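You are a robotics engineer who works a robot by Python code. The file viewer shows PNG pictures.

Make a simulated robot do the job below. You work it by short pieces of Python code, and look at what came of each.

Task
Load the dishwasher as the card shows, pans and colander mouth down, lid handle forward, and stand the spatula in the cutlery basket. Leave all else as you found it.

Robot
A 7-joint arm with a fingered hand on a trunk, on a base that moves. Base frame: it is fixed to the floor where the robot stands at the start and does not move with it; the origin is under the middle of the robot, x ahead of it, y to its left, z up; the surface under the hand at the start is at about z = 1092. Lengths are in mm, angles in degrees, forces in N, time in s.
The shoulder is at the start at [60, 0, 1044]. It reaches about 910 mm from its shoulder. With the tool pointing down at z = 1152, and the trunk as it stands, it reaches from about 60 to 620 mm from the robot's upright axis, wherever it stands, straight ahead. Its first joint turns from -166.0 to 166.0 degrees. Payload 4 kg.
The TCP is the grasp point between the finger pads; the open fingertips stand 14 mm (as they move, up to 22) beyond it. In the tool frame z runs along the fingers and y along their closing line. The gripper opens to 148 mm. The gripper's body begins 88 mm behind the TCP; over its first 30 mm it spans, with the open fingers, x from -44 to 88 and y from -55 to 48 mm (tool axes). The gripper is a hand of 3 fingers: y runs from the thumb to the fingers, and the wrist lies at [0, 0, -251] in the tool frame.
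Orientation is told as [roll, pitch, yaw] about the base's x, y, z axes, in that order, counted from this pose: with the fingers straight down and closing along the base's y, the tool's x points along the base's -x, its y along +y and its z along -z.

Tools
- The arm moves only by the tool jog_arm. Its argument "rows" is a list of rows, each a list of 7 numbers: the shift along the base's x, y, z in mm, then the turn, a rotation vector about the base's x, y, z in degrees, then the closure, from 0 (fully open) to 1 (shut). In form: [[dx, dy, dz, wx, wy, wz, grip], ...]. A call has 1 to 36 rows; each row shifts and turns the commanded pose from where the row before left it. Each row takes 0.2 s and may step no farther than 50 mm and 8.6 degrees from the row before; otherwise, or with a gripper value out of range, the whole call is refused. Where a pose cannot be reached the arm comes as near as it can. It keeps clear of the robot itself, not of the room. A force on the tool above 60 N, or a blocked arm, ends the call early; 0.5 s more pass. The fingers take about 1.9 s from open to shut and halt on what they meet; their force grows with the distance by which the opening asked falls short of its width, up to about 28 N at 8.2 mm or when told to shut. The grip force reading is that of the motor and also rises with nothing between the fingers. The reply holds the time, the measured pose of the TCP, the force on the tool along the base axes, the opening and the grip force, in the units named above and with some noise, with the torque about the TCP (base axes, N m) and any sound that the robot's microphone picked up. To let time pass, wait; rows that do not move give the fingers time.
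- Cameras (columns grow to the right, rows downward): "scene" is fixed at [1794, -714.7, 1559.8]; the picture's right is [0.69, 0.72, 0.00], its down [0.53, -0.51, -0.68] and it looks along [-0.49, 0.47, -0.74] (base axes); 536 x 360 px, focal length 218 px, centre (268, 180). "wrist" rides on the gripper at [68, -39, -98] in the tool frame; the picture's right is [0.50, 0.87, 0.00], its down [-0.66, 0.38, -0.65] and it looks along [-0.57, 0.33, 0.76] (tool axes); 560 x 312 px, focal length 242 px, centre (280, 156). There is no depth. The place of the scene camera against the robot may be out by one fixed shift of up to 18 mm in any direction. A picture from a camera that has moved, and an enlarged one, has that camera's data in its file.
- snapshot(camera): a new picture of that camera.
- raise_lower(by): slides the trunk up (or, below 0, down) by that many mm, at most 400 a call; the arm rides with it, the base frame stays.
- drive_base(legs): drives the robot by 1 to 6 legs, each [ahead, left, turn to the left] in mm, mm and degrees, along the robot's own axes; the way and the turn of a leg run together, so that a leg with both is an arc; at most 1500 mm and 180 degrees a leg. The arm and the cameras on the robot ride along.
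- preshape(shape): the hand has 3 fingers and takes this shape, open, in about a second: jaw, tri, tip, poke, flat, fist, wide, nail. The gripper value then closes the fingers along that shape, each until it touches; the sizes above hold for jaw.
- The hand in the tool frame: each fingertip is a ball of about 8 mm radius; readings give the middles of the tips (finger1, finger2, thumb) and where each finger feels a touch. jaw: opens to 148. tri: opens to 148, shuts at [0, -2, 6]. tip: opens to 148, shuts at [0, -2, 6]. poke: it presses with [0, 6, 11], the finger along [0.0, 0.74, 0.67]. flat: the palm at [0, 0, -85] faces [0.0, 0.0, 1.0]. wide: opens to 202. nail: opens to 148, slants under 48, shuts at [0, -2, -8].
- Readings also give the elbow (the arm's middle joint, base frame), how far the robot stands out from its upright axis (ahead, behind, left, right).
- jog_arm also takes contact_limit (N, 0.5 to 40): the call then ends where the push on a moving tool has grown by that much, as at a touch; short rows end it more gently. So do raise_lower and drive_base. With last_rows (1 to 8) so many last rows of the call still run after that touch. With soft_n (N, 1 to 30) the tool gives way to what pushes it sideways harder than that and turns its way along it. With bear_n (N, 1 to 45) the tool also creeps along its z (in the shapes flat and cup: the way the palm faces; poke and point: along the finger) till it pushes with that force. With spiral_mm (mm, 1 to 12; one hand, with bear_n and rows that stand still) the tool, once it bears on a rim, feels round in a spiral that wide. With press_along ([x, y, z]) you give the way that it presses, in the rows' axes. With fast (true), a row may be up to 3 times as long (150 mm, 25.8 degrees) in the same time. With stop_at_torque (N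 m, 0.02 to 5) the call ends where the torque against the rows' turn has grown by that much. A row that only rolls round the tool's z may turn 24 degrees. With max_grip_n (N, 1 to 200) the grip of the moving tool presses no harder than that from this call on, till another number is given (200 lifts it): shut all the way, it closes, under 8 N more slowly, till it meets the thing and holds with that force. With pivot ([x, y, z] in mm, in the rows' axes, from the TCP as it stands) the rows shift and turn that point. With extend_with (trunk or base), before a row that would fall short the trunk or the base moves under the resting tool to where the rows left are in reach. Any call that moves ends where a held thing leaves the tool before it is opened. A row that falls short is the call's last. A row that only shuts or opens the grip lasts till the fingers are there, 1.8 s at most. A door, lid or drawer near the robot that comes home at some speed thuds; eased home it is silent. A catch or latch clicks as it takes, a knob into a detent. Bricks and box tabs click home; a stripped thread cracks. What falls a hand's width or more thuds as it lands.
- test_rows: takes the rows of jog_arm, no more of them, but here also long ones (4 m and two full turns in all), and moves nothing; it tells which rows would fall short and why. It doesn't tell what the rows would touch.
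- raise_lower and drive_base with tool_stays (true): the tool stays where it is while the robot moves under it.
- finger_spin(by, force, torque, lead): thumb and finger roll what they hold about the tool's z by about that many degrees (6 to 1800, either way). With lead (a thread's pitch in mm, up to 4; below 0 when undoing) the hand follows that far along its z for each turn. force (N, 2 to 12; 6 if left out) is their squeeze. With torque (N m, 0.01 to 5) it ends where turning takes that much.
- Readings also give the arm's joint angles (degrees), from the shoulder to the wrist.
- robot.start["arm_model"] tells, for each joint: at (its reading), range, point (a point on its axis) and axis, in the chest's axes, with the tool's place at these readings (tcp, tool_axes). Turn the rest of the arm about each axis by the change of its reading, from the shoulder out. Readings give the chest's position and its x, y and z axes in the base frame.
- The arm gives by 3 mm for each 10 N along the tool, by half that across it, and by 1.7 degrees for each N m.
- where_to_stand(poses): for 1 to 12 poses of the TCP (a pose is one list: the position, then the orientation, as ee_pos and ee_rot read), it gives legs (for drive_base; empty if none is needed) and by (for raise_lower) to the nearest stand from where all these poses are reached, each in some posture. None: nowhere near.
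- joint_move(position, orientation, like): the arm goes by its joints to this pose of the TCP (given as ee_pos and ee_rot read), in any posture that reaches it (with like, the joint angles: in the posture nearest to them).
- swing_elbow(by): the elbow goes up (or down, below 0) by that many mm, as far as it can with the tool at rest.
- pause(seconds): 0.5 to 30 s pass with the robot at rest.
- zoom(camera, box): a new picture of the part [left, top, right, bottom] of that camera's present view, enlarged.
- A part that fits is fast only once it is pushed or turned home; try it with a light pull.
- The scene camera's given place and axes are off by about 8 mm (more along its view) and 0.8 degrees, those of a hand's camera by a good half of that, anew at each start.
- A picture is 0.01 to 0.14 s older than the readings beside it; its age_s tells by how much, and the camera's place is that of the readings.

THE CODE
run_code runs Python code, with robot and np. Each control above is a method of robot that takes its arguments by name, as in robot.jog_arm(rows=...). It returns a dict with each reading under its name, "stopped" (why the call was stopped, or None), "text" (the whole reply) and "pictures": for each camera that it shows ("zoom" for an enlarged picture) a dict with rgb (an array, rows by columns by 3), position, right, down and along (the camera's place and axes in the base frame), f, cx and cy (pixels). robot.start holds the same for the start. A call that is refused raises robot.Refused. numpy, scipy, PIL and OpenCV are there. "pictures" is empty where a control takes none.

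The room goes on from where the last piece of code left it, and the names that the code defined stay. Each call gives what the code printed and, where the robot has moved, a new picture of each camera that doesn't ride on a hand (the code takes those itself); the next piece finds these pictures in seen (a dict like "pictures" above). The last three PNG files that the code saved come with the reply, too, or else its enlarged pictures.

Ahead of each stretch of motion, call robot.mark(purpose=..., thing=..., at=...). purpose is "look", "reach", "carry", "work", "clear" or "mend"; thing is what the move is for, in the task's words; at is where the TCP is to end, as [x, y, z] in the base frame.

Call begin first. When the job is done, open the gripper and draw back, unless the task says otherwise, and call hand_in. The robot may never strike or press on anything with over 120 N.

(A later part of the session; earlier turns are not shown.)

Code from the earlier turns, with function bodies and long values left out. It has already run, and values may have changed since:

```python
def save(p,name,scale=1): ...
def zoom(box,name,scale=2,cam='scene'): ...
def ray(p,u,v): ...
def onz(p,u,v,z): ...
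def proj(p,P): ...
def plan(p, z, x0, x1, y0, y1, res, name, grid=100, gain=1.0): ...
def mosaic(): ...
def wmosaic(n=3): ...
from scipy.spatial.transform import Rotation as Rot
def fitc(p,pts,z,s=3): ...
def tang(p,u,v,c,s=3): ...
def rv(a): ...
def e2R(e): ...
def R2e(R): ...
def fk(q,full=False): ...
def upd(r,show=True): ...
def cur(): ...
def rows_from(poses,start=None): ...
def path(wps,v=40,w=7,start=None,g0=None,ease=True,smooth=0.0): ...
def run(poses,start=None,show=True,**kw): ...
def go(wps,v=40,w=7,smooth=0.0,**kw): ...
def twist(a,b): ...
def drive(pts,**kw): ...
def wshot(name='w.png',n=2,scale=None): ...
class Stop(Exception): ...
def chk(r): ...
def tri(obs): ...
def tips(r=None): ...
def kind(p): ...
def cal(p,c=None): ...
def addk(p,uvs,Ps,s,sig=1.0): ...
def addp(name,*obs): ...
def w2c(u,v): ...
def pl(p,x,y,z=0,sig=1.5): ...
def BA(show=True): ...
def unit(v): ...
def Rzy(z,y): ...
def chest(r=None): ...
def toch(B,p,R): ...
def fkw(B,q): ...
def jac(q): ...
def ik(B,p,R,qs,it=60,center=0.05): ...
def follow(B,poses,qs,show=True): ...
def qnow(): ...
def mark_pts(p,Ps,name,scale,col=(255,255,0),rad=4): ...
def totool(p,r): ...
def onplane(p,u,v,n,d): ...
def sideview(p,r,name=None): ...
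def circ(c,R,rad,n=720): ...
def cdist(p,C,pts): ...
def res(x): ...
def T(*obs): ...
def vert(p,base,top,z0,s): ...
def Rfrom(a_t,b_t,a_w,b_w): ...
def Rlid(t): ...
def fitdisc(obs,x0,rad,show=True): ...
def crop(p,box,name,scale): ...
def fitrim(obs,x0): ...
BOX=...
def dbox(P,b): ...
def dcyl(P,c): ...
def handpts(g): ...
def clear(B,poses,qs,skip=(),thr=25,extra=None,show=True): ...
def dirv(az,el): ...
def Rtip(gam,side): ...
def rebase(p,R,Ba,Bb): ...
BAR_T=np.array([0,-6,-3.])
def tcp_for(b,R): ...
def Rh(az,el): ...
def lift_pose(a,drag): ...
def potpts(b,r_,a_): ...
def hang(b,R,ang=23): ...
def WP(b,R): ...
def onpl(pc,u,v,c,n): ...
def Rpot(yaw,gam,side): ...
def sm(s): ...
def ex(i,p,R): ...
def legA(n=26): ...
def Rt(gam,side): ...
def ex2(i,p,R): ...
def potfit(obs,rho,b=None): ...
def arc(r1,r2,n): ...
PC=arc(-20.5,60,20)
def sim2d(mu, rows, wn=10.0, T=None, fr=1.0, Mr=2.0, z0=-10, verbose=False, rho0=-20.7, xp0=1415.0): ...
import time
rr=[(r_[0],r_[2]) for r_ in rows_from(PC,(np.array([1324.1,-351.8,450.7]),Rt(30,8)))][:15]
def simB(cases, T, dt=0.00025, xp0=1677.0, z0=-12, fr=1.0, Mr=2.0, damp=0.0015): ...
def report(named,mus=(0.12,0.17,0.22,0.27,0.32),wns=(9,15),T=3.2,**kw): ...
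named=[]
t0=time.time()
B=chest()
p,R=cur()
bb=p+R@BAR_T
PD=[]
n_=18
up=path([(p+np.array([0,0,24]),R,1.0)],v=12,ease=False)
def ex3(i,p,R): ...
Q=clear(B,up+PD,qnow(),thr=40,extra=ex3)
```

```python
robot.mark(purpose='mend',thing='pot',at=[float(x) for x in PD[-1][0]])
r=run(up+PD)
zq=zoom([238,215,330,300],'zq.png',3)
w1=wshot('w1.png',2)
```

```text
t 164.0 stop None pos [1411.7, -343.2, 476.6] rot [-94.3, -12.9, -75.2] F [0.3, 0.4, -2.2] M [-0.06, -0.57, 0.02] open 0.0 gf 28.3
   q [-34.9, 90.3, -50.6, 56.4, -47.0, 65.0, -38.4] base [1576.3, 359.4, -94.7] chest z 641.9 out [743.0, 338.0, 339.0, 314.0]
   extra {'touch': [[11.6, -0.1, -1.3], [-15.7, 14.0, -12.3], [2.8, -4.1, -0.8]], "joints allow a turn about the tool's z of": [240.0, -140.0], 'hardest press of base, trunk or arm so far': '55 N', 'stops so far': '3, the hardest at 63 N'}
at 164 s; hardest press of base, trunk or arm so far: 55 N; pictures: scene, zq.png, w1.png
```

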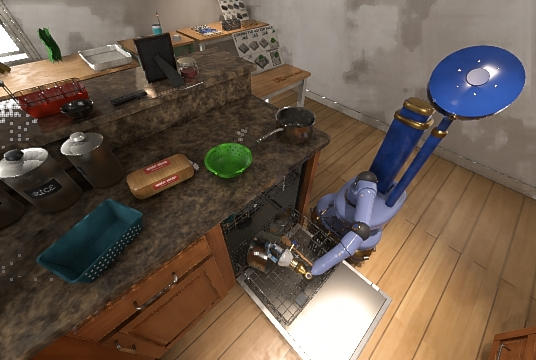

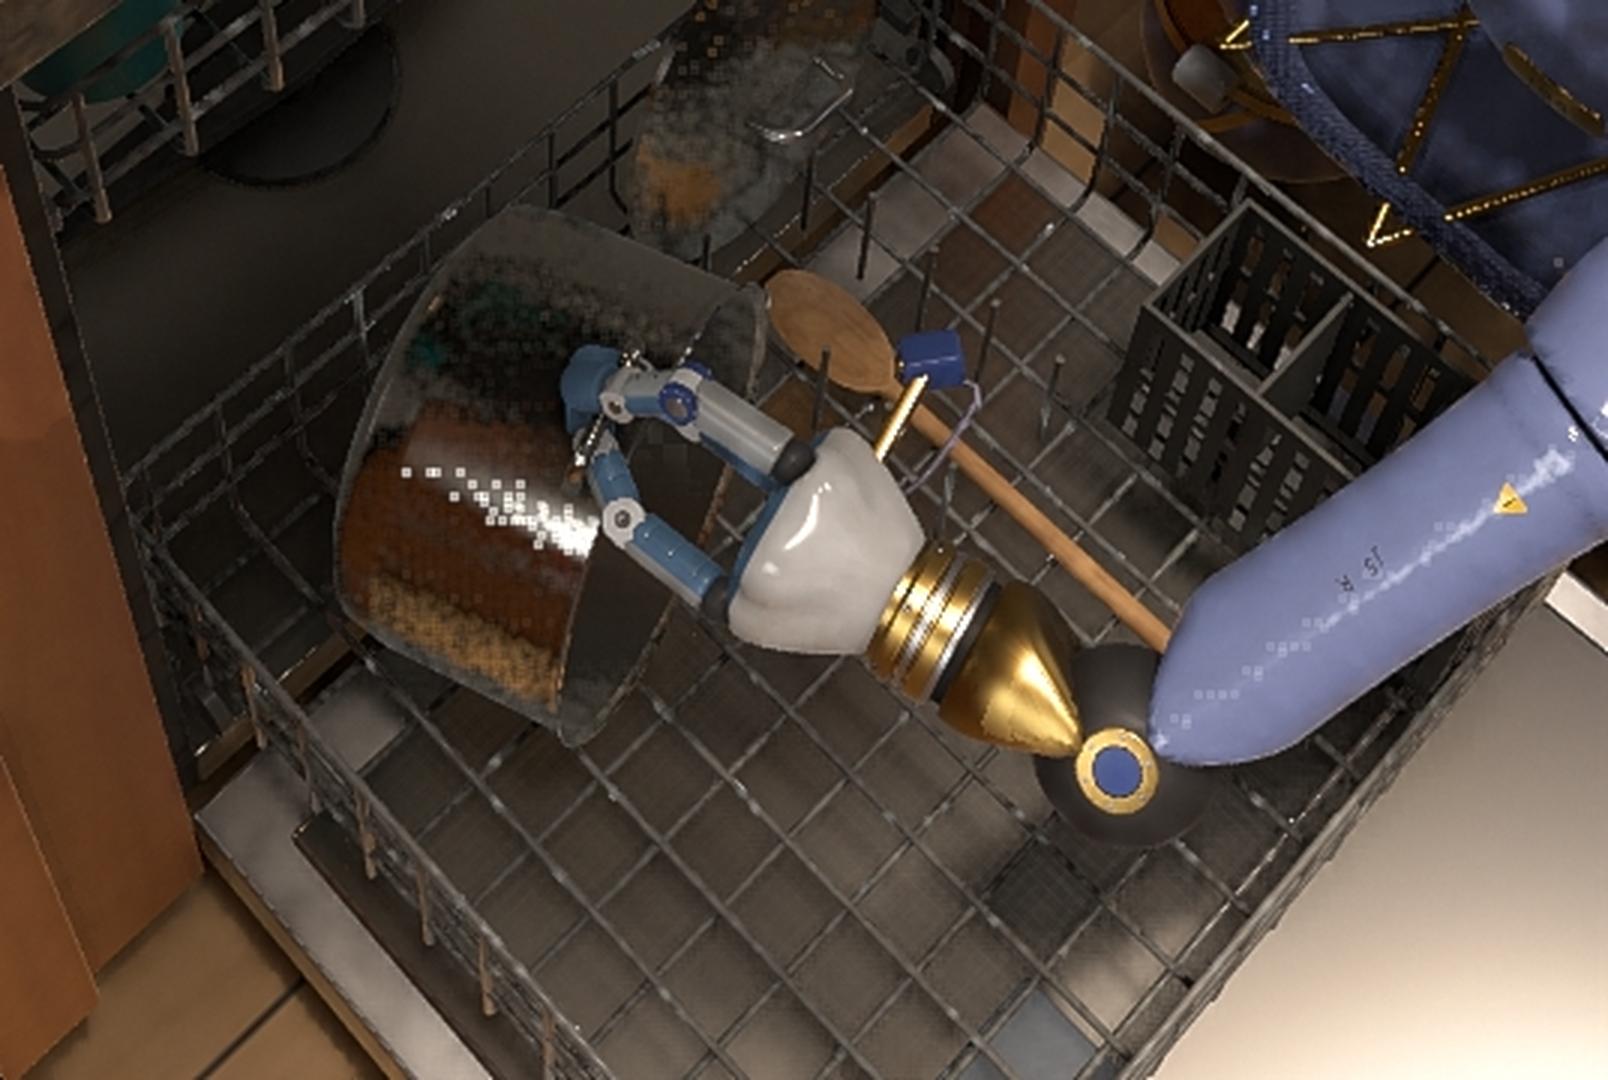

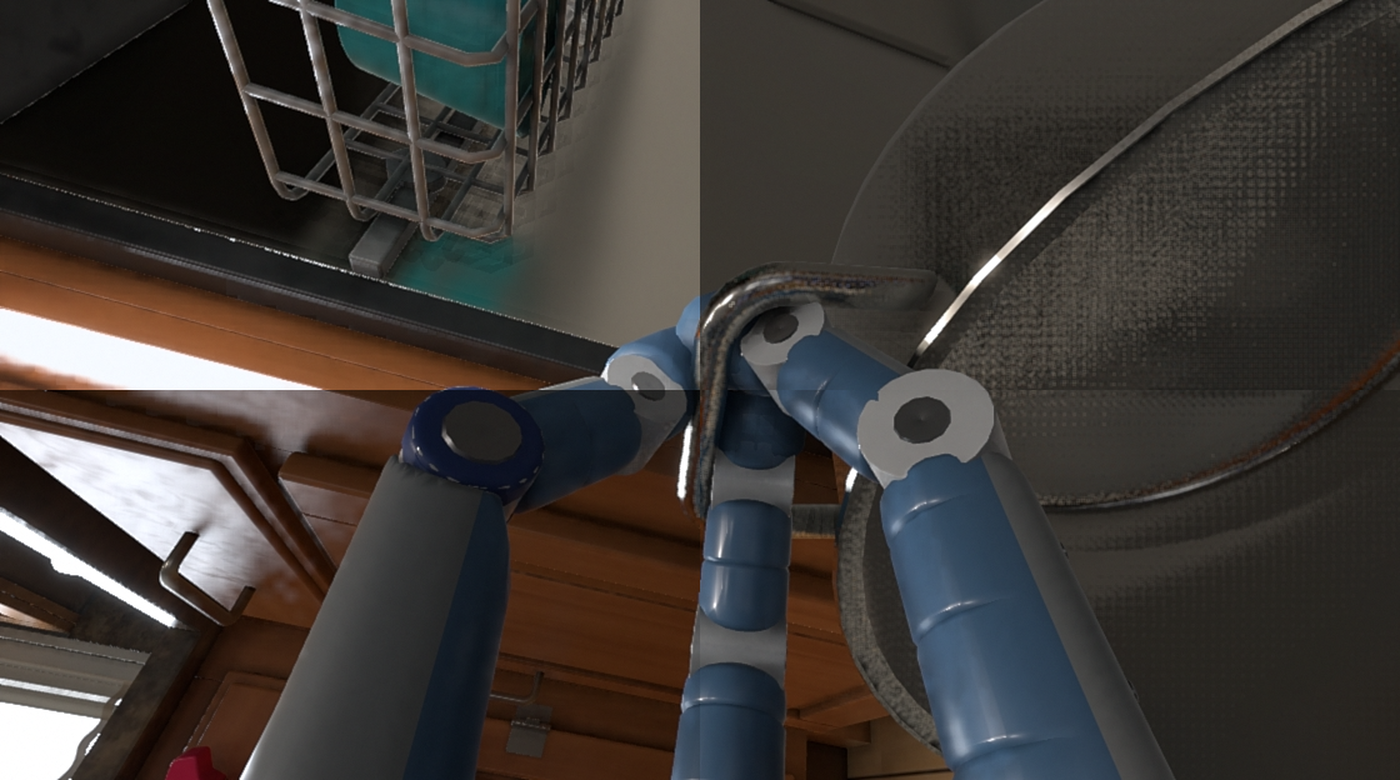

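```python
rimq=[(600,530),(578,600),(560,680),(556,725),(572,745),(600,722),(650,650),(712,520),(765,370),(768,300),(755,285),(715,315),(690,355)]
rimw=[(915,355),(975,275),(1060,192),(1165,105),(1260,40),(1325,2),(848,480),(836,560),(843,640),(878,702),(935,747)]
c,n=potfit([(zq,rimq,3,1),(w1,rimw,1400/w1['rgb'].shape[1],2)],0)
p,R=cur(); ch=c-11*n; pc=cal(zq); pw=cal(w1); sw=1400/w1['rgb'].shape[1]
X1=onpl(pc,580/3,465/3,ch,n); X2=onpl(pc,632/3,357/3,ch,n); print(X1.round(),X2.round())
ub=(X1+X2)/2; r_=unit(ub-ch); print('upper',(ch+135*r_).round(1),'lower',(ch-135*r_).round(1),'r_',r_.round(3))
mark_pts(zq,np.r_[potpts(ch+137*r_,r_,n)],'a.png',2.5)
```

```text
centre [1429.1 -306.9  341.7] n [0.947 0.317 0.051] rms 0.75
yaw 18.5 rho -2.9
[1430. -364.  472.] [1414. -319.  483.]
upper [1421.7 -340.3  472.8] lower [1415.7 -280.5  209.6] r_ [ 0.022 -0.222  0.975]
at 164 s; hardest press of base, trunk or arm so far: 55 N; pictures: a.png
```

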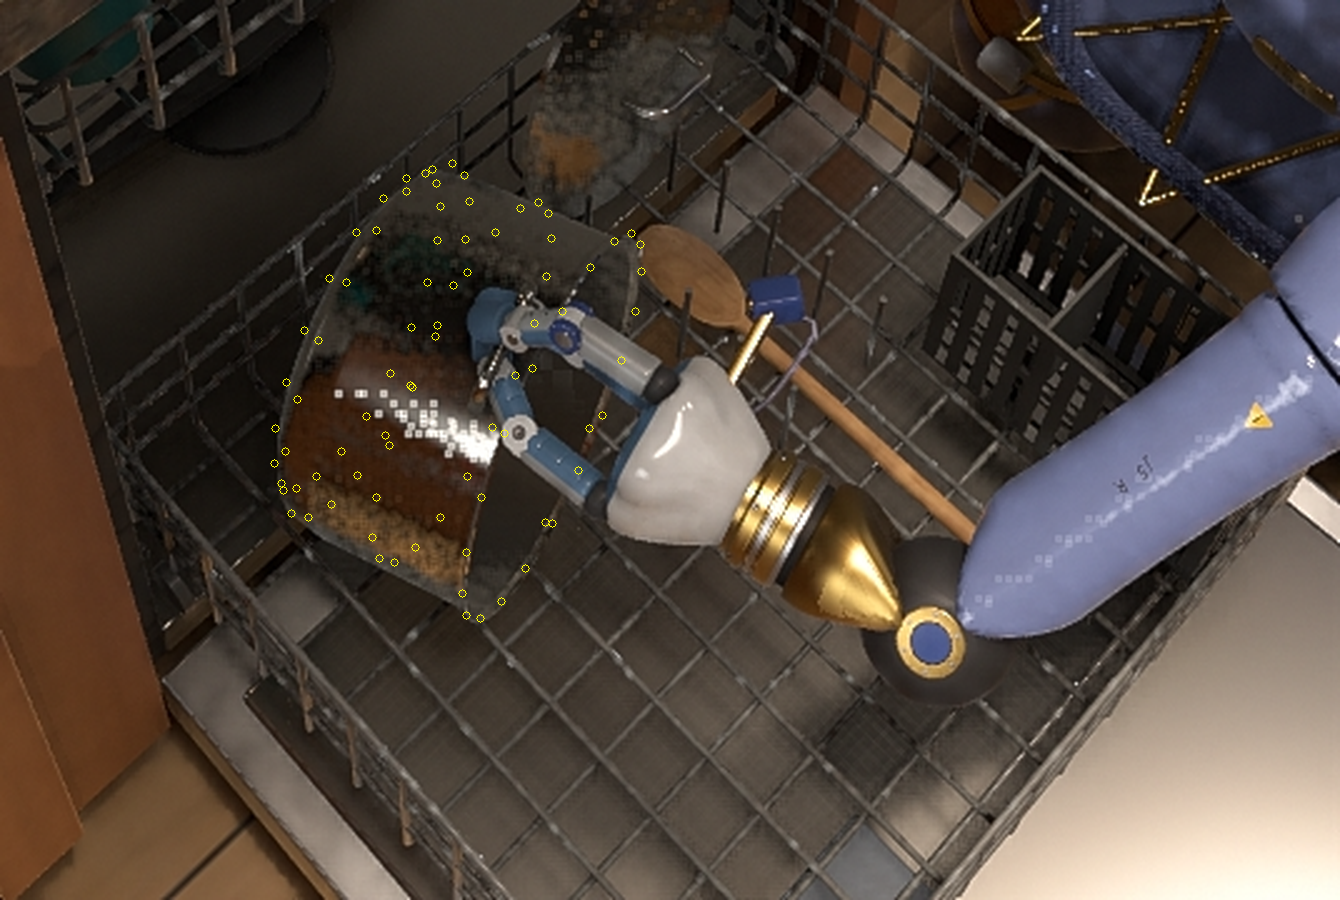

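```python
def Rw(gam,side,dl=0): return Rtip(gam,side)@rv([0,0,dl])
p,R=cur()
PE=path([(np.array([1402,-342,487.]),Rw(97,11,7),1.0),(np.array([1372,-338,486.]),Rw(101,6,1),1.0)],v=8,w=3,smooth=1)
Q=clear(chest(),PE,qnow(),thr=30); print(robot.test_rows(rows=rows_from(PE))['text'])
robot.mark(purpose='carry',thing='pot',at=[1372,-338,486])
r=run(PE)
zq=zoom([238,215,330,300],'zq.png',3)
w1=wshot('w1.png',2)
```

```text
worst 0.0 end [-24.  95. -47.  40. -53.  79. -56.] min [-34.  90. -50.  40. -53.  66. -56.] max [-24.  95. -47.  56. -48.  79. -40.] elbow [1656.  -25.  587.]
  n 8 close: {}
every row is in reach
fingertips at the last pose, as now bent (base frame): [[1368.0, -329.0, 492.0], [1370.0, -328.0, 480.0], [1371.0, -338.0, 491.0]]
t 166.1 stop None pos [1372.7, -337.4, 486.6] rot [-101.2, -0.1, -83.7] F [0.5, -0.7, -2.9] M [-0.35, -0.65, 0.04] open 0.0 gf 28.2
   q [-25.1, 96.3, -50.8, 40.4, -48.3, 77.7, -56.0] base [1576.3, 359.4, -94.7] chest z 641.9 out [744.0, 338.0, 339.0, 314.0]
   extra {'touch': [[30.3, 8.8, -11.6], [-17.4, 18.3, -13.9], [2.8, -2.7, -1.8]], "joints allow a turn about the tool's z of": [240.0, -120.0], 'hardest press of base, trunk or arm so far': '55 N', 'stops so far': '3, the hardest at 63 N'}
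at 166 s; hardest press of base, trunk or arm so far: 55 N; pictures: scene, zq.png, w1.png
```

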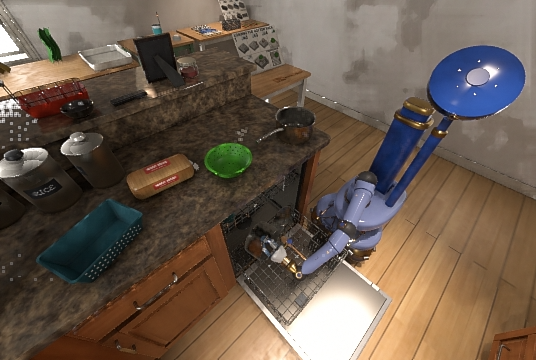

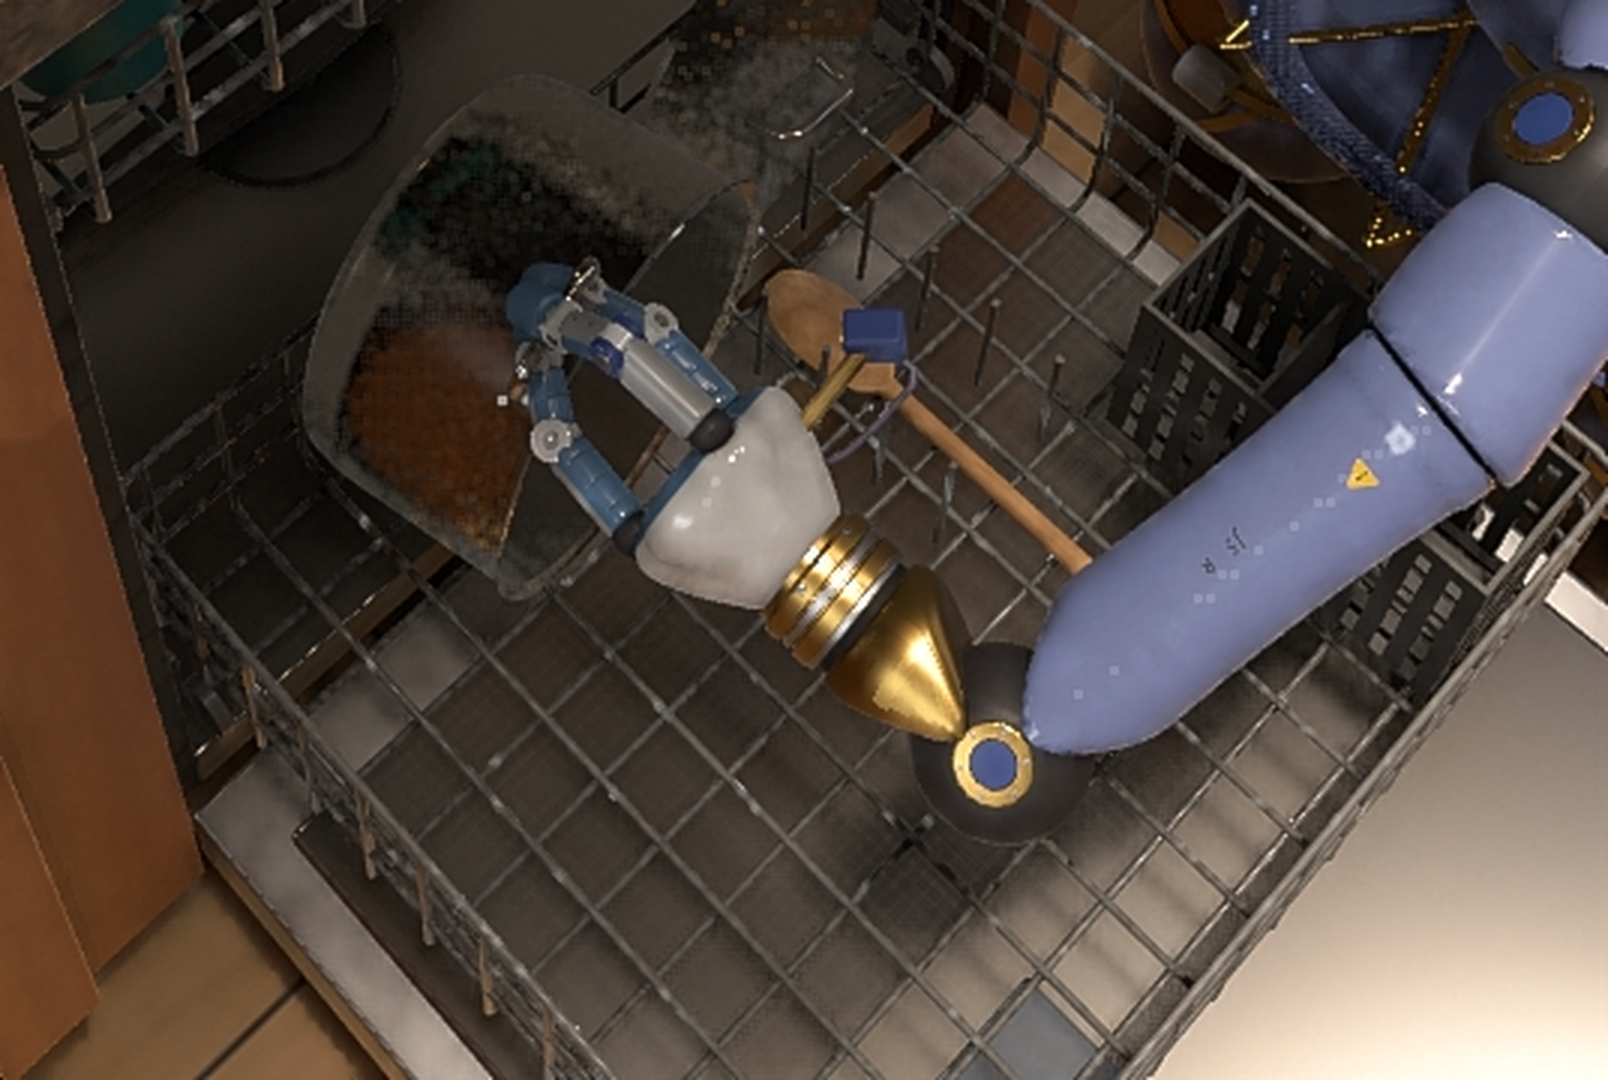

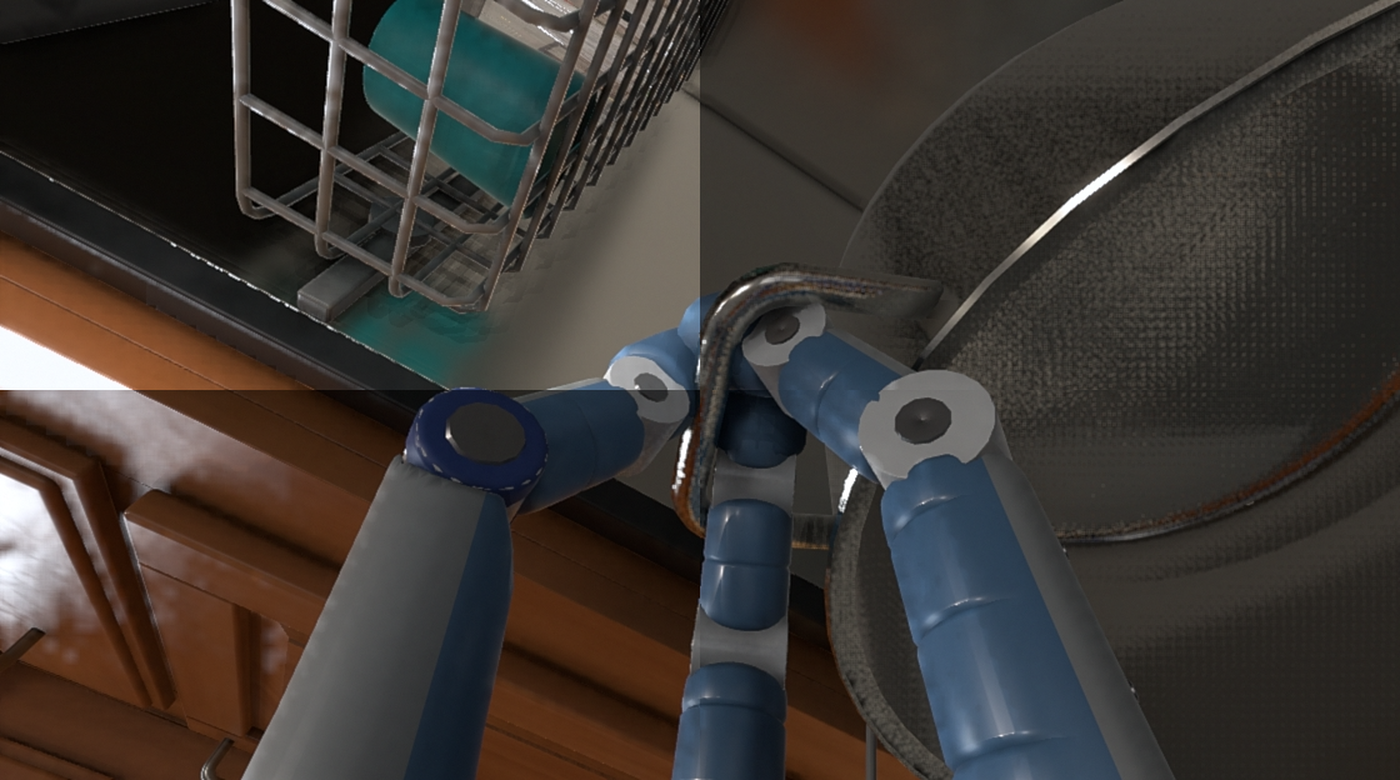

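```python
rimq=[(530,450),(510,510),(497,565),(500,592),(520,598),(560,560),(650,460),(715,340),(750,260),(758,200),(745,181),(700,210),(645,270)]
rimw=[(925,352),(1000,268),(1070,202),(1170,125),(1280,55),(1385,2),(843,480),(828,560),(832,640),(865,710),(920,765)]
c,n=potfit([(zq,rimq,3,1),(w1,rimw,1400/w1['rgb'].shape[1],2)],0)
p,R=cur(); ch=c-11*n; pc=cal(zq)
X1=onpl(pc,522/3,372/3,ch,n); X2=onpl(pc,590/3,268/3,ch,n); print(X1.round(),X2.round())
ub=(X1+X2)/2; r_=unit(ub-ch); print('upper',(ch+135*r_).round(1),'lower',(ch-135*r_).round(1),'r_',r_.round(3))
E=potpts(ch+137*r_,r_,n); print(E.min(0).round(),E.max(0).round())
for k in ('lid','rackB','tines1','rackL'): print(k,dbox(E,BOX[k]).min().round())
zl=zoom([258,205,312,255],'zl.png',2)
```

```text
centre [1372.7 -296.9  353.1] n [ 0.946  0.325 -0.009] rms 9.37
yaw 19.0 rho 0.5
[1381. -351.  466.] [1360. -292.  452.]
upper [1372.5 -326.7  485.2] lower [1352.  -274.3  221.1] r_ [ 0.076 -0.194  0.978]
[1225. -431.  209.] [1408. -194.  461.]
lid 8.0
rackB -4.0
tines1 38.0
rackL 51.0
at 166 s; hardest press of base, trunk or arm so far: 55 N; pictures: zl.png
```

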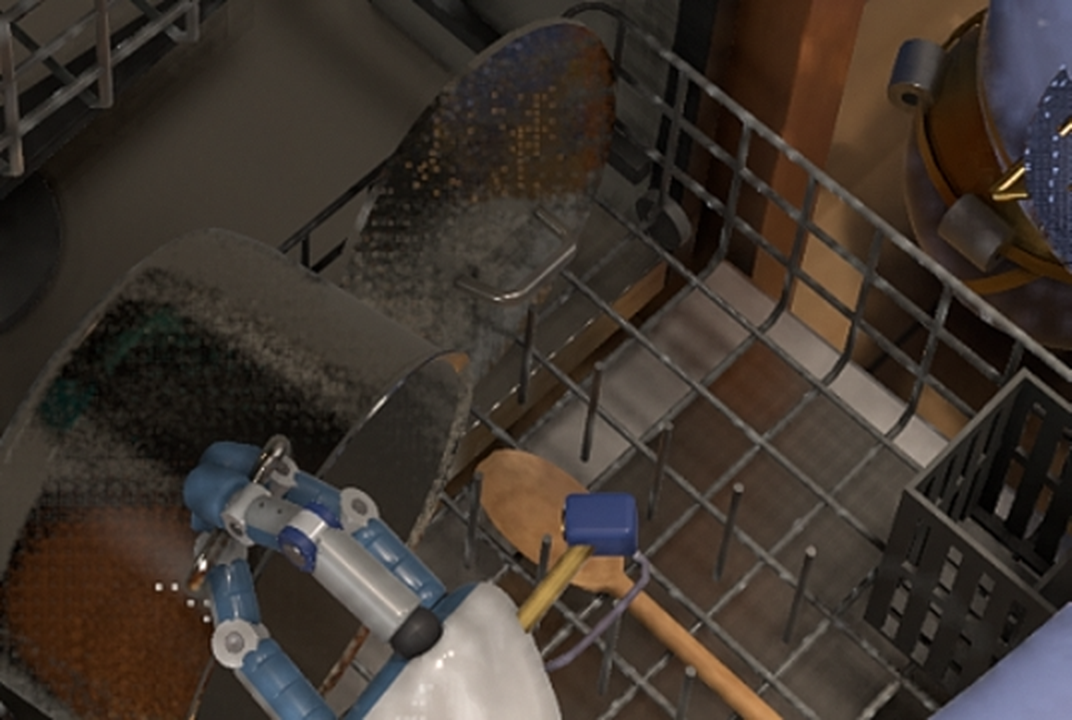

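```python
def potfit2(obs,c0,yaw,rho):
    n=dirv(yaw,-rho); t=unit(np.cross([0,0,1.],n)); r_=np.cross(n,t)
    c,Rn=fitdisc(obs,(np.array(c0,float),np.c_[t,r_,n]),109); n=Rn[:,2]
    print('yaw',np.degrees(np.arctan2(n[1],n[0])).round(1),'rho',-np.degrees(np.arcsin(n[2])).round(1)); return c,n
for c0_ in ([1385,-332,350],[1380,-340,350]):
    c,n=potfit2([(zq,rimq,3,1),(w1,rimw,1400/w1['rgb'].shape[1],2)],c0_,8,3)
ch=c-11*n
X1=onpl(pc,522/3,372/3,ch,n); X2=onpl(pc,590/3,268/3,ch,n); print(X1.round(),X2.round())
ub=(X1+X2)/2; r_=unit(ub-ch); print('upper',(ch+135*r_).round(1),'lower',(ch-135*r_).round(1),'r_',r_.round(3))
E=potpts(ch+137*r_,r_,n); print(E.min(0).round(),E.max(0).round())
for k in ('lid','rackB','tines1','rackL'): print(k,dbox(E,BOX[k]).min().round())
mark_pts(zq,E,'a.png',2.5)
```

```text
centre [1376.8 -292.   354.7] n [0.985 0.167 0.03 ] rms 5.47
yaw 9.6 rho -1.7
centre [1375.3 -300.   354.9] n [0.991 0.122 0.051] rms 9.86
yaw 7.0 rho -2.9
[1365. -338.  425.] [1358. -290.  447.]
upper [1360.  -321.6  487.7] lower [1368.8 -281.1  220.9] r_ [-0.032 -0.15   0.988]
[1240. -416.  211.] [1390. -193.  463.]
lid -4.0
rackB 4.0
tines1 36.0
rackL 65.0
at 166 s; hardest press of base, trunk or arm so far: 55 N; pictures: a.png
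```

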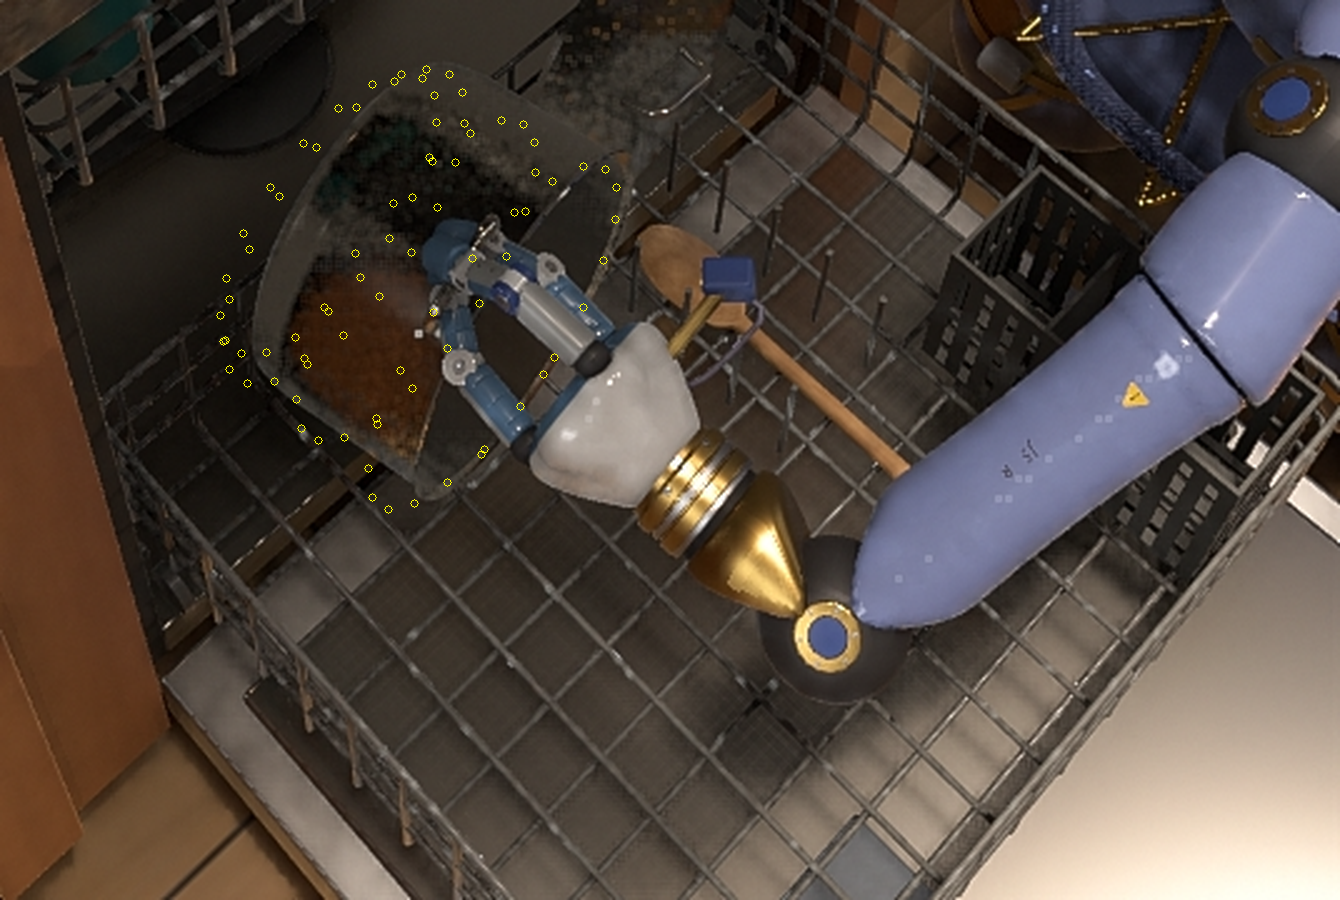

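```python
Rp=e2R([-94.3,-12.9,-75.2]); pp=np.array([1411.7,-343.2,476.6])
ct=Rp.T@(np.array([1429.1,-306.9,341.7])-pp); nt=Rp.T@np.array([.947,.317,.051]); rt_=Rp.T@np.array([0.022,-0.222,0.975]); print(ct,nt,rt_)
p,R=cur(); print(p+R@ct,R@nt,R@rt_); print(Rp.round(2)); print(R.round(2))
nn=R@nt
c,n=potfit2([(zq,rimq,3,1),(w1,rimw,1400/w1['rgb'].shape[1],2)],p+R@ct,np.degrees(np.arctan2(nn[1],nn[0])),-np.degrees(np.arcsin(nn[2])))
ch=c-11*n
X1=onpl(pc,522/3,372/3,ch,n); X2=onpl(pc,590/3,268/3,ch,n); print(X1.round(),X2.round())
ub=(X1+X2)/2; r_=unit(ub-ch); print('upper',(ch+135*r_).round(1),'lower',(ch-135*r_).round(1),'r_',r_.round(3))
E=potpts(ch+137*r_,r_,n); print(E.min(0).round(),E.max(0).round())
for k in ('lid','rackB','tines1','rackL'): print(k,dbox(E,BOX[k]).min().round())
mark_pts(zq,E,'a.png',2.5)
```

```text
[ 59.99378053 122.34498029 -35.36823569] [ 0.05156031 -0.13866953 -0.98894454] [-0.4323645  -0.89602633  0.10291144]
[1377.00597724 -276.78922162  359.61081895] [ 0.98537624  0.16056161 -0.05614831] [ 0.11991919 -0.42017307  0.89970383]
[[-0.25 -0.02 -0.97]
 [ 0.94 -0.23 -0.24]
 [-0.22 -0.97  0.07]]
[[-0.11 -0.19 -0.98]
 [ 0.99 -0.02 -0.11]
 [-0.   -0.98  0.19]]
centre [1380.9 -282.9  358.3] n [ 0.983  0.183 -0.013] rms 1.13
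yaw 10.5 rho 0.8
[1385. -355.  477.] [1376. -307.  494.]
upper [1380.4 -331.   484.9] lower [1359.8 -238.7  232. ] r_ [ 0.076 -0.342  0.937]
[1242. -405.  216.] [1401. -176.  467.]
lid -5.0
rackB 4.0
tines1 24.0
rackL 80.0
at 166 s; hardest press of base, trunk or arm so far: 55 N; pictures: a.png
```

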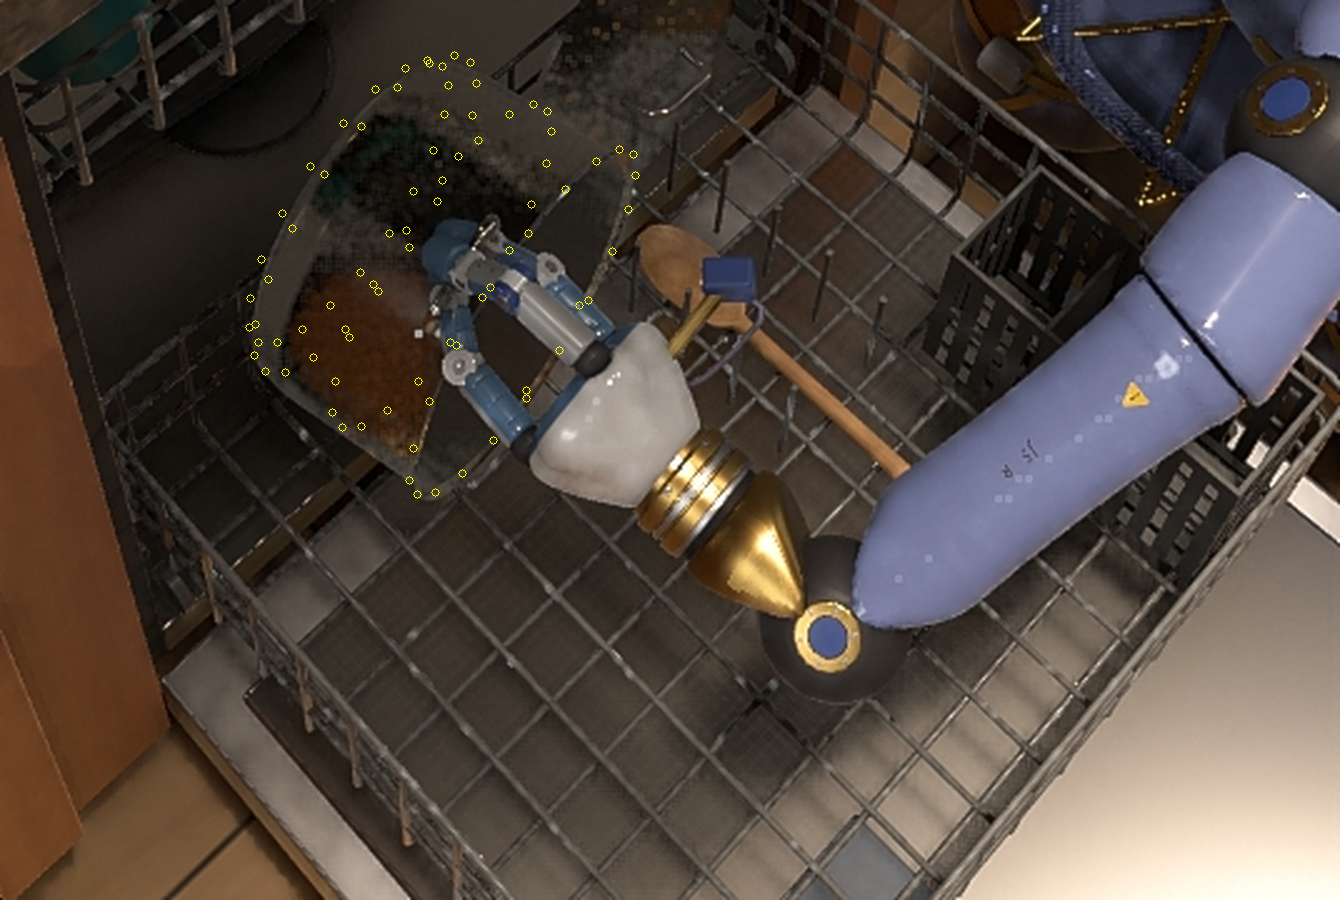

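```python
p,R=cur(); rt2=R.T@r_; nt2=R.T@n; bt=R.T@(ch+135*r_-p); print(rt2.round(3),nt2.round(3),bt.round(1))
rtw=unit(rt_*0.7+rt2*0.3); ntw=nt2
def Rwedge(yaw,rho):
    n=dirv(yaw,-rho); t=unit(np.cross([0,0,1.],n)); return Rfrom(ntw,rtw,n,np.cross(n,t))
Rg=Rwedge(8,3); print(R2e(Rg), np.degrees(np.arctan2(-Rg[0,2],-Rg[2,2])), np.degrees(np.arcsin(-Rg[1,2])))
for dl in (20,24,28): print(dl,np.degrees(Rot.from_matrix(Rg@Rw(103,4,dl).T).magnitude()))
bG=np.array([1392,-337,484.])
PF=path([(bG-Rg@bt,Rg,1.0)],v=6,w=4)
def exw(i,p,R): return potpts(p+R@bt,R@rtw,R@ntw)
Q=clear(chest(),PF,qnow(),thr=30,extra=exw); print(robot.test_rows(rows=rows_from(PF))['text'])
E=exw(0,*PF[-1][:2]); print(E.min(0).round(),E.max(0).round(),[ (k,dbox(E,BOX[k]).min().round()) for k in ('lid','rackB','tines1','rackL','rackfloor')])
```

```text
[-0.35  -0.926  0.144] [ 0.074 -0.181 -0.981] [ 5.5  0.  -8.5]
[-101.81809363  -24.38186762  -85.29302792] 100.75098519197296 -0.2258263889801172
20 6.832878985373876
24 4.8660252844459775
28 5.713979035189606
worst 11.9 end [-17. 102. -48.  18. -47.  92. -42.] min [-25.  96. -50.  16. -49.  79. -55.] max [-16. 103. -48.  40. -47.  92. -42.] elbow [1614.  -25.  551.]
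  n 8 close: {'rackB': (-1, 'held', 0), 'rackfloor': (1, 'held', 4), 'tines1': (22, 'held', 0), 'lid': (-9, 'held', 0)}
every row is in reach
fingertips at the last pose, as now bent (base frame): [[1379.0, -333.0, 489.0], [1381.0, -337.0, 477.0], [1382.0, -341.0, 493.0]]
[1256. -455.  207.] [1410. -229.  456.] [('lid', np.float64(35.0)), ('rackB', np.float64(16.0)), ('tines1', np.float64(67.0)), ('rackL', np.float64(28.0)), ('rackfloor', np.float64(3.0))]
at 166 s; hardest press of base, trunk or arm so far: 55 N; pictures: scene
```

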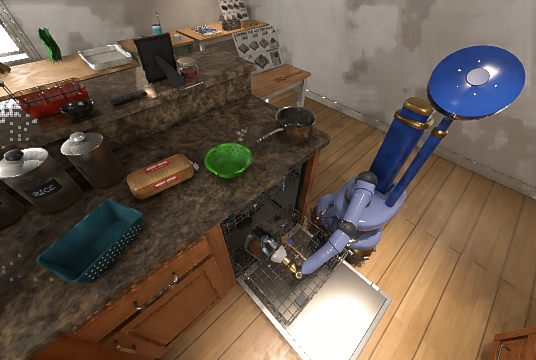

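```python
Rg=Rwedge(13,4); bG=np.array([1397,-332,486.])
PF=path([(bG-Rg@bt,Rg,1.0)],v=6,w=4)
Q=clear(chest(),PF,qnow(),thr=30,extra=exw)
E=exw(0,*PF[-1][:2]); print(E.min(0).round(),E.max(0).round(),[ (k,dbox(E,BOX[k]).min().round()) for k in ('lid','rackB','tines1','rackL','rackfloor')])
robot.mark(purpose='mend',thing='pot',at=[float(x) for x in PF[-1][0]])
r=run(PF)
zq=zoom([238,215,330,300],'zq.png',3)
w1=wshot('w1.png',2)
```

```text
worst 0.0 end [-24.  97. -49.  35. -49.  83. -34.] min [-25.  96. -50.  35. -49.  78. -54.] max [-24.  97. -49.  41. -49.  83. -34.] elbow [1655.  -23.  577.]
  n 8 close: {'rackB': (-1, 'held', 0), 'rackfloor': (3, 'held', 5), 'tines1': (22, 'held', 0), 'lid': (-10, 'held', 0), 'rackL': (25, 'held', 7)}
[1253. -459.  209.] [1422. -226.  460.] [('lid', np.float64(35.0)), ('rackB', np.float64(13.0)), ('tines1', np.float64(65.0)), ('rackL', np.float64(25.0)), ('rackfloor', np.float64(5.0))]
t 168.3 stop None pos [1389.2, -337.5, 488.1] rot [-102.4, -23.9, -80.2] F [-0.6, 0.0, -3.0] M [0.11, -0.59, -0.01] open 0.0 gf 27.7
   q [-24.7, 98.0, -52.5, 34.7, -45.1, 81.9, -35.6] base [1576.3, 359.4, -94.8] chest z 641.9 out [749.0, 338.0, 339.0, 314.0]
   extra {'touch': [[12.3, -0.2, -1.1], [-17.0, 16.9, -14.2], [2.8, -3.1, -2.3]], "joints allow a turn about the tool's z of": [220.0, -140.0], 'hardest press of base, trunk or arm so far': '55 N', 'stops so far': '3, the hardest at 63 N'}
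at 168 s; hardest press of base, trunk or arm so far: 55 N; pictures: scene, zq.png, w1.png
```

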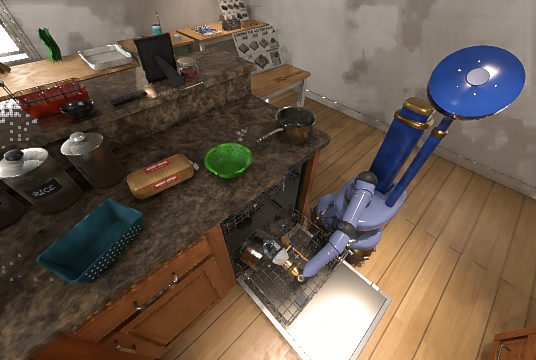

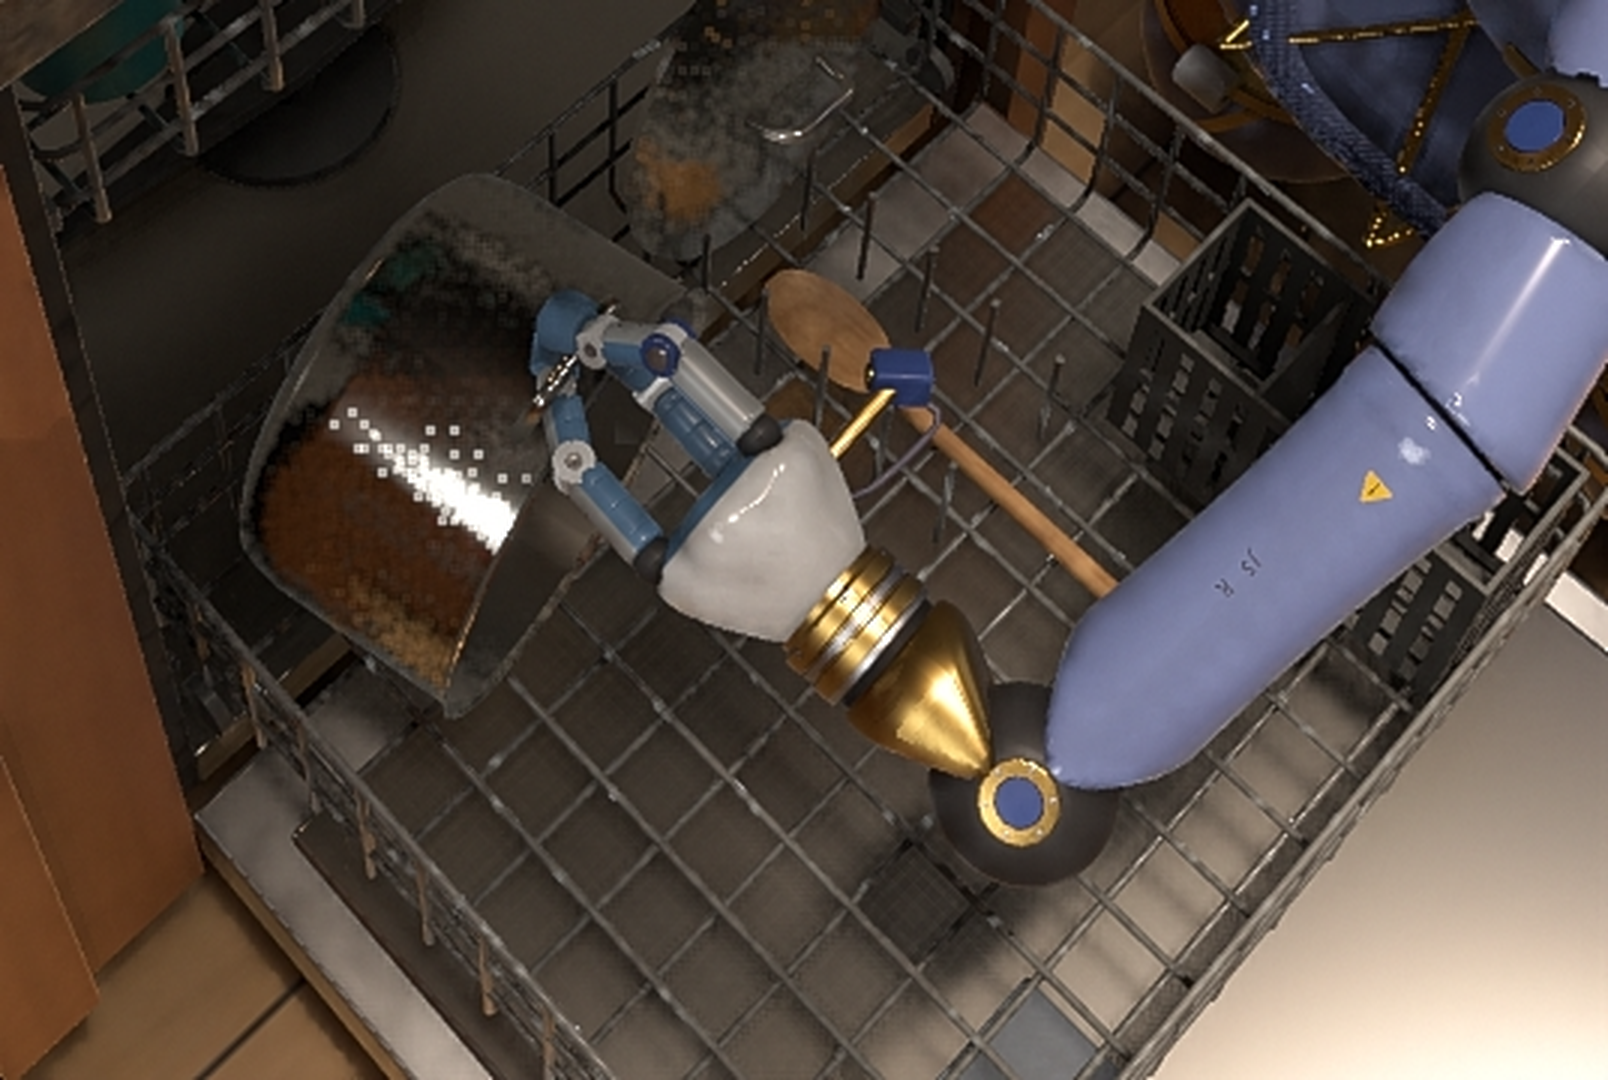

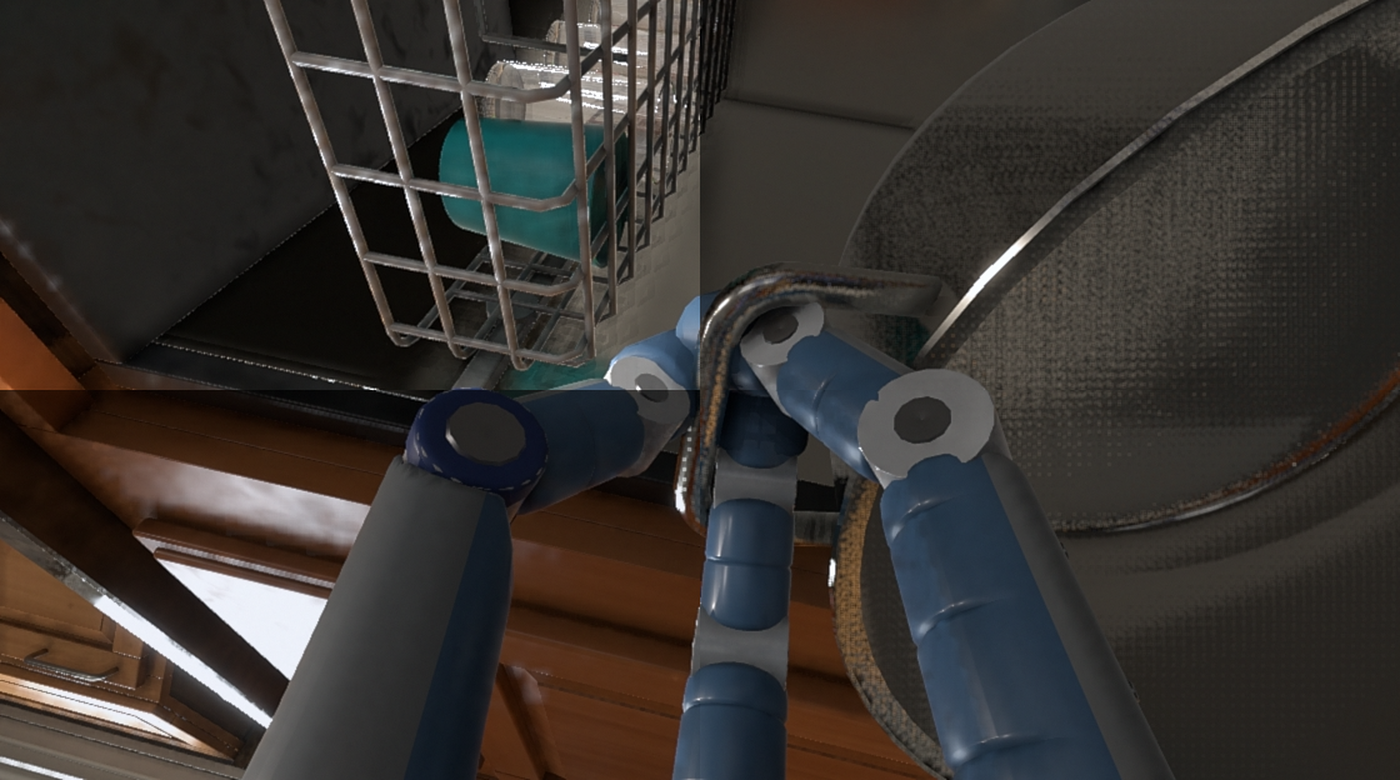

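```python
rimq=[(540,475),(505,545),(470,620),(448,680),(443,712),(460,716),(500,670),(560,590),(600,535),(640,465),(712,310),(700,293)]
rimw=[(922,355),(990,268),(1070,198),(1170,115),(1270,50),(1365,2),(846,480),(829,570),(836,640),(870,705),(925,765)]
p,R=cur()
c,n=potfit2([(zq,rimq,3,1),(w1,rimw,1400/w1['rgb'].shape[1],2)],p+R@bt-135*R@rtw+11*R@ntw,13,3)
ch=c-11*n; pc=cal(zq)
X1=onpl(pc,540/3,405/3,ch,n); X2=onpl(pc,610/3,308/3,ch,n); print(X1.round(),X2.round())
ub=(X1+X2)/2; r_=unit(ub-ch); print('upper',(ch+135*r_).round(1),'lower',(ch-135*r_).round(1),'r_',r_.round(3), 'bt',R.T@(ch+135*r_-p))
E=potpts(ch+137*r_,r_,n); print(E.min(0).round(),E.max(0).round())
for k in ('lid','rackB','tines1','rackL'): print(k,dbox(E,BOX[k]).min().round())
```

```text
centre [1401.  -335.3  350.8] n [ 0.974  0.216 -0.072] rms 1.1
yaw 12.5 rho 4.1
[1407. -365.  494.] [1396. -314.  495.]
upper [1400.6 -339.5  486.2] lower [1379.9 -335.8  217. ] r_ [ 0.077 -0.014  0.997] bt [ -2.83803101   0.9538907  -11.40441104]
[1259. -461.  210.] [1426. -229.  462.]
lid 39.0
rackB 20.0
tines1 69.0
rackL 24.0
at 168 s; hardest press of base, trunk or arm so far: 55 N; pictures: none, as the robot has not moved
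```

```python
p,R=cur(); piv=np.array([1374,-337,208.])
PG=[]
def pose_tip(rho,piv=piv):
    L=np.interp(rho,[4,20,35],[267,267,269])
    yaw=np.interp(rho,[4,50],[12.5,0])
    b=piv+L*(np.sin(np.radians(rho))*dirv(yaw*0.6,0)+[0,0,np.cos(np.radians(rho))])
    gam=np.interp(rho,[4,12,22,72],[101.5,103,94,28]); side=np.interp(rho,[4,22,72],[4.5,8,12]); dl=np.interp(rho,[4,22,60],[25,23,15])
    Rr=Rw(gam,side,dl); k=np.clip((rho-15)/30,0,1); bt_=np.array([0,1,-11.])*(1-k)+np.array([0,-4,-7.])*k
    return (b-Rr@bt_,Rr,1.0)
P0=pose_tip(4); print(P0[0].round(1),p,np.degrees(Rot.from_matrix(P0[1]@R.T).magnitude()))
PG=path([P0],v=5,w=2,ease=False)
n_=24
for i in range(1,n_+1):
    s=sm(i/n_)*0.6+0.4*i/n_; PG.append(pose_tip(4+68*s))
def ex4(i,p,R):
    b=p+R@np.array([0,-2,-9.]); r_=unit((b-piv)*[1,0,1]); a_=np.array([r_[2],0,-r_[0]]); return potpts(b,r_,a_)
Q=clear(chest(),PG,qnow(),thr=30,extra=ex4); rows=rows_from(PG); print(max(np.linalg.norm(x[3:6]) for x in rows)); print(robot.test_rows(rows=rows)['text'])
```

```text
[1381.9 -335.   477.4] [1389.2 -337.5  488.1] 0.38859979193275707
worst 0.1 end [-27.  79. -13.  51. -23.  50. -43.] min [-35.  79. -52.  34. -50.  50. -43.] max [-24.  99. -13.  51. -23.  85. -34.] elbow [1690.  -17.  673.]
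  n 27 close: {'rackB': (24, 'held', 2), 'rackfloor': (-5, 'held', 8), 'lid': (16, 'held', 7), 'rackF': (18, 'f13', 26)}
4.8016509940415455
every row is in reach
fingertips at the last pose, as now bent (base frame): [[1627.0, -332.0, 281.0], [1640.0, -333.0, 279.0], [1627.0, -340.0, 285.0]]
at 168 s; hardest press of base, trunk or arm so far: 55 N; pictures: scene
```

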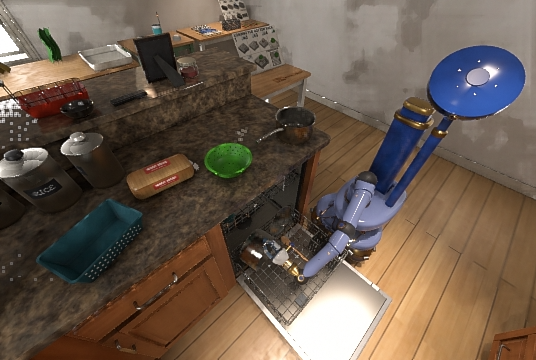

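```python
robot.mark(purpose='carry',thing='pot',at=[float(x) for x in PG[-1][0]])
r=run(PG)
zq=zoom([238,205,350,310],'zq.png',3)
w1=wshot('w1.png',2)
```

```text
t 171.6 stop stopped in row 15: the held thing left the tool; the commanded pose is now the measured one pos [1511.1, -330.8, 435.0] rot [-80.4, -22.2, -84.7] F [-0.1, -0.4, -1.1] M [0.0, 0.03, 0.01] open 0.0 gf 20.9
   q [-35.7, 89.9, -40.9, 41.8, -37.2, 78.3, -38.4] base [1576.3, 359.4, -94.8] chest z 641.9 out [728.0, 338.0, 340.0, 314.0]
   extra {"joints allow a turn about the tool's z of": [230.0, -140.0], 'hardest press of base, trunk or arm so far': '55 N', 'stops so far': '3, the hardest at 63 N', 'stopped in row 15': 'the held thing left the tool; the commanded pose is now the measured one'}
at 173 s; hardest press of base, trunk or arm so far: 55 N; pictures: scene, zq.png, w1.png
```

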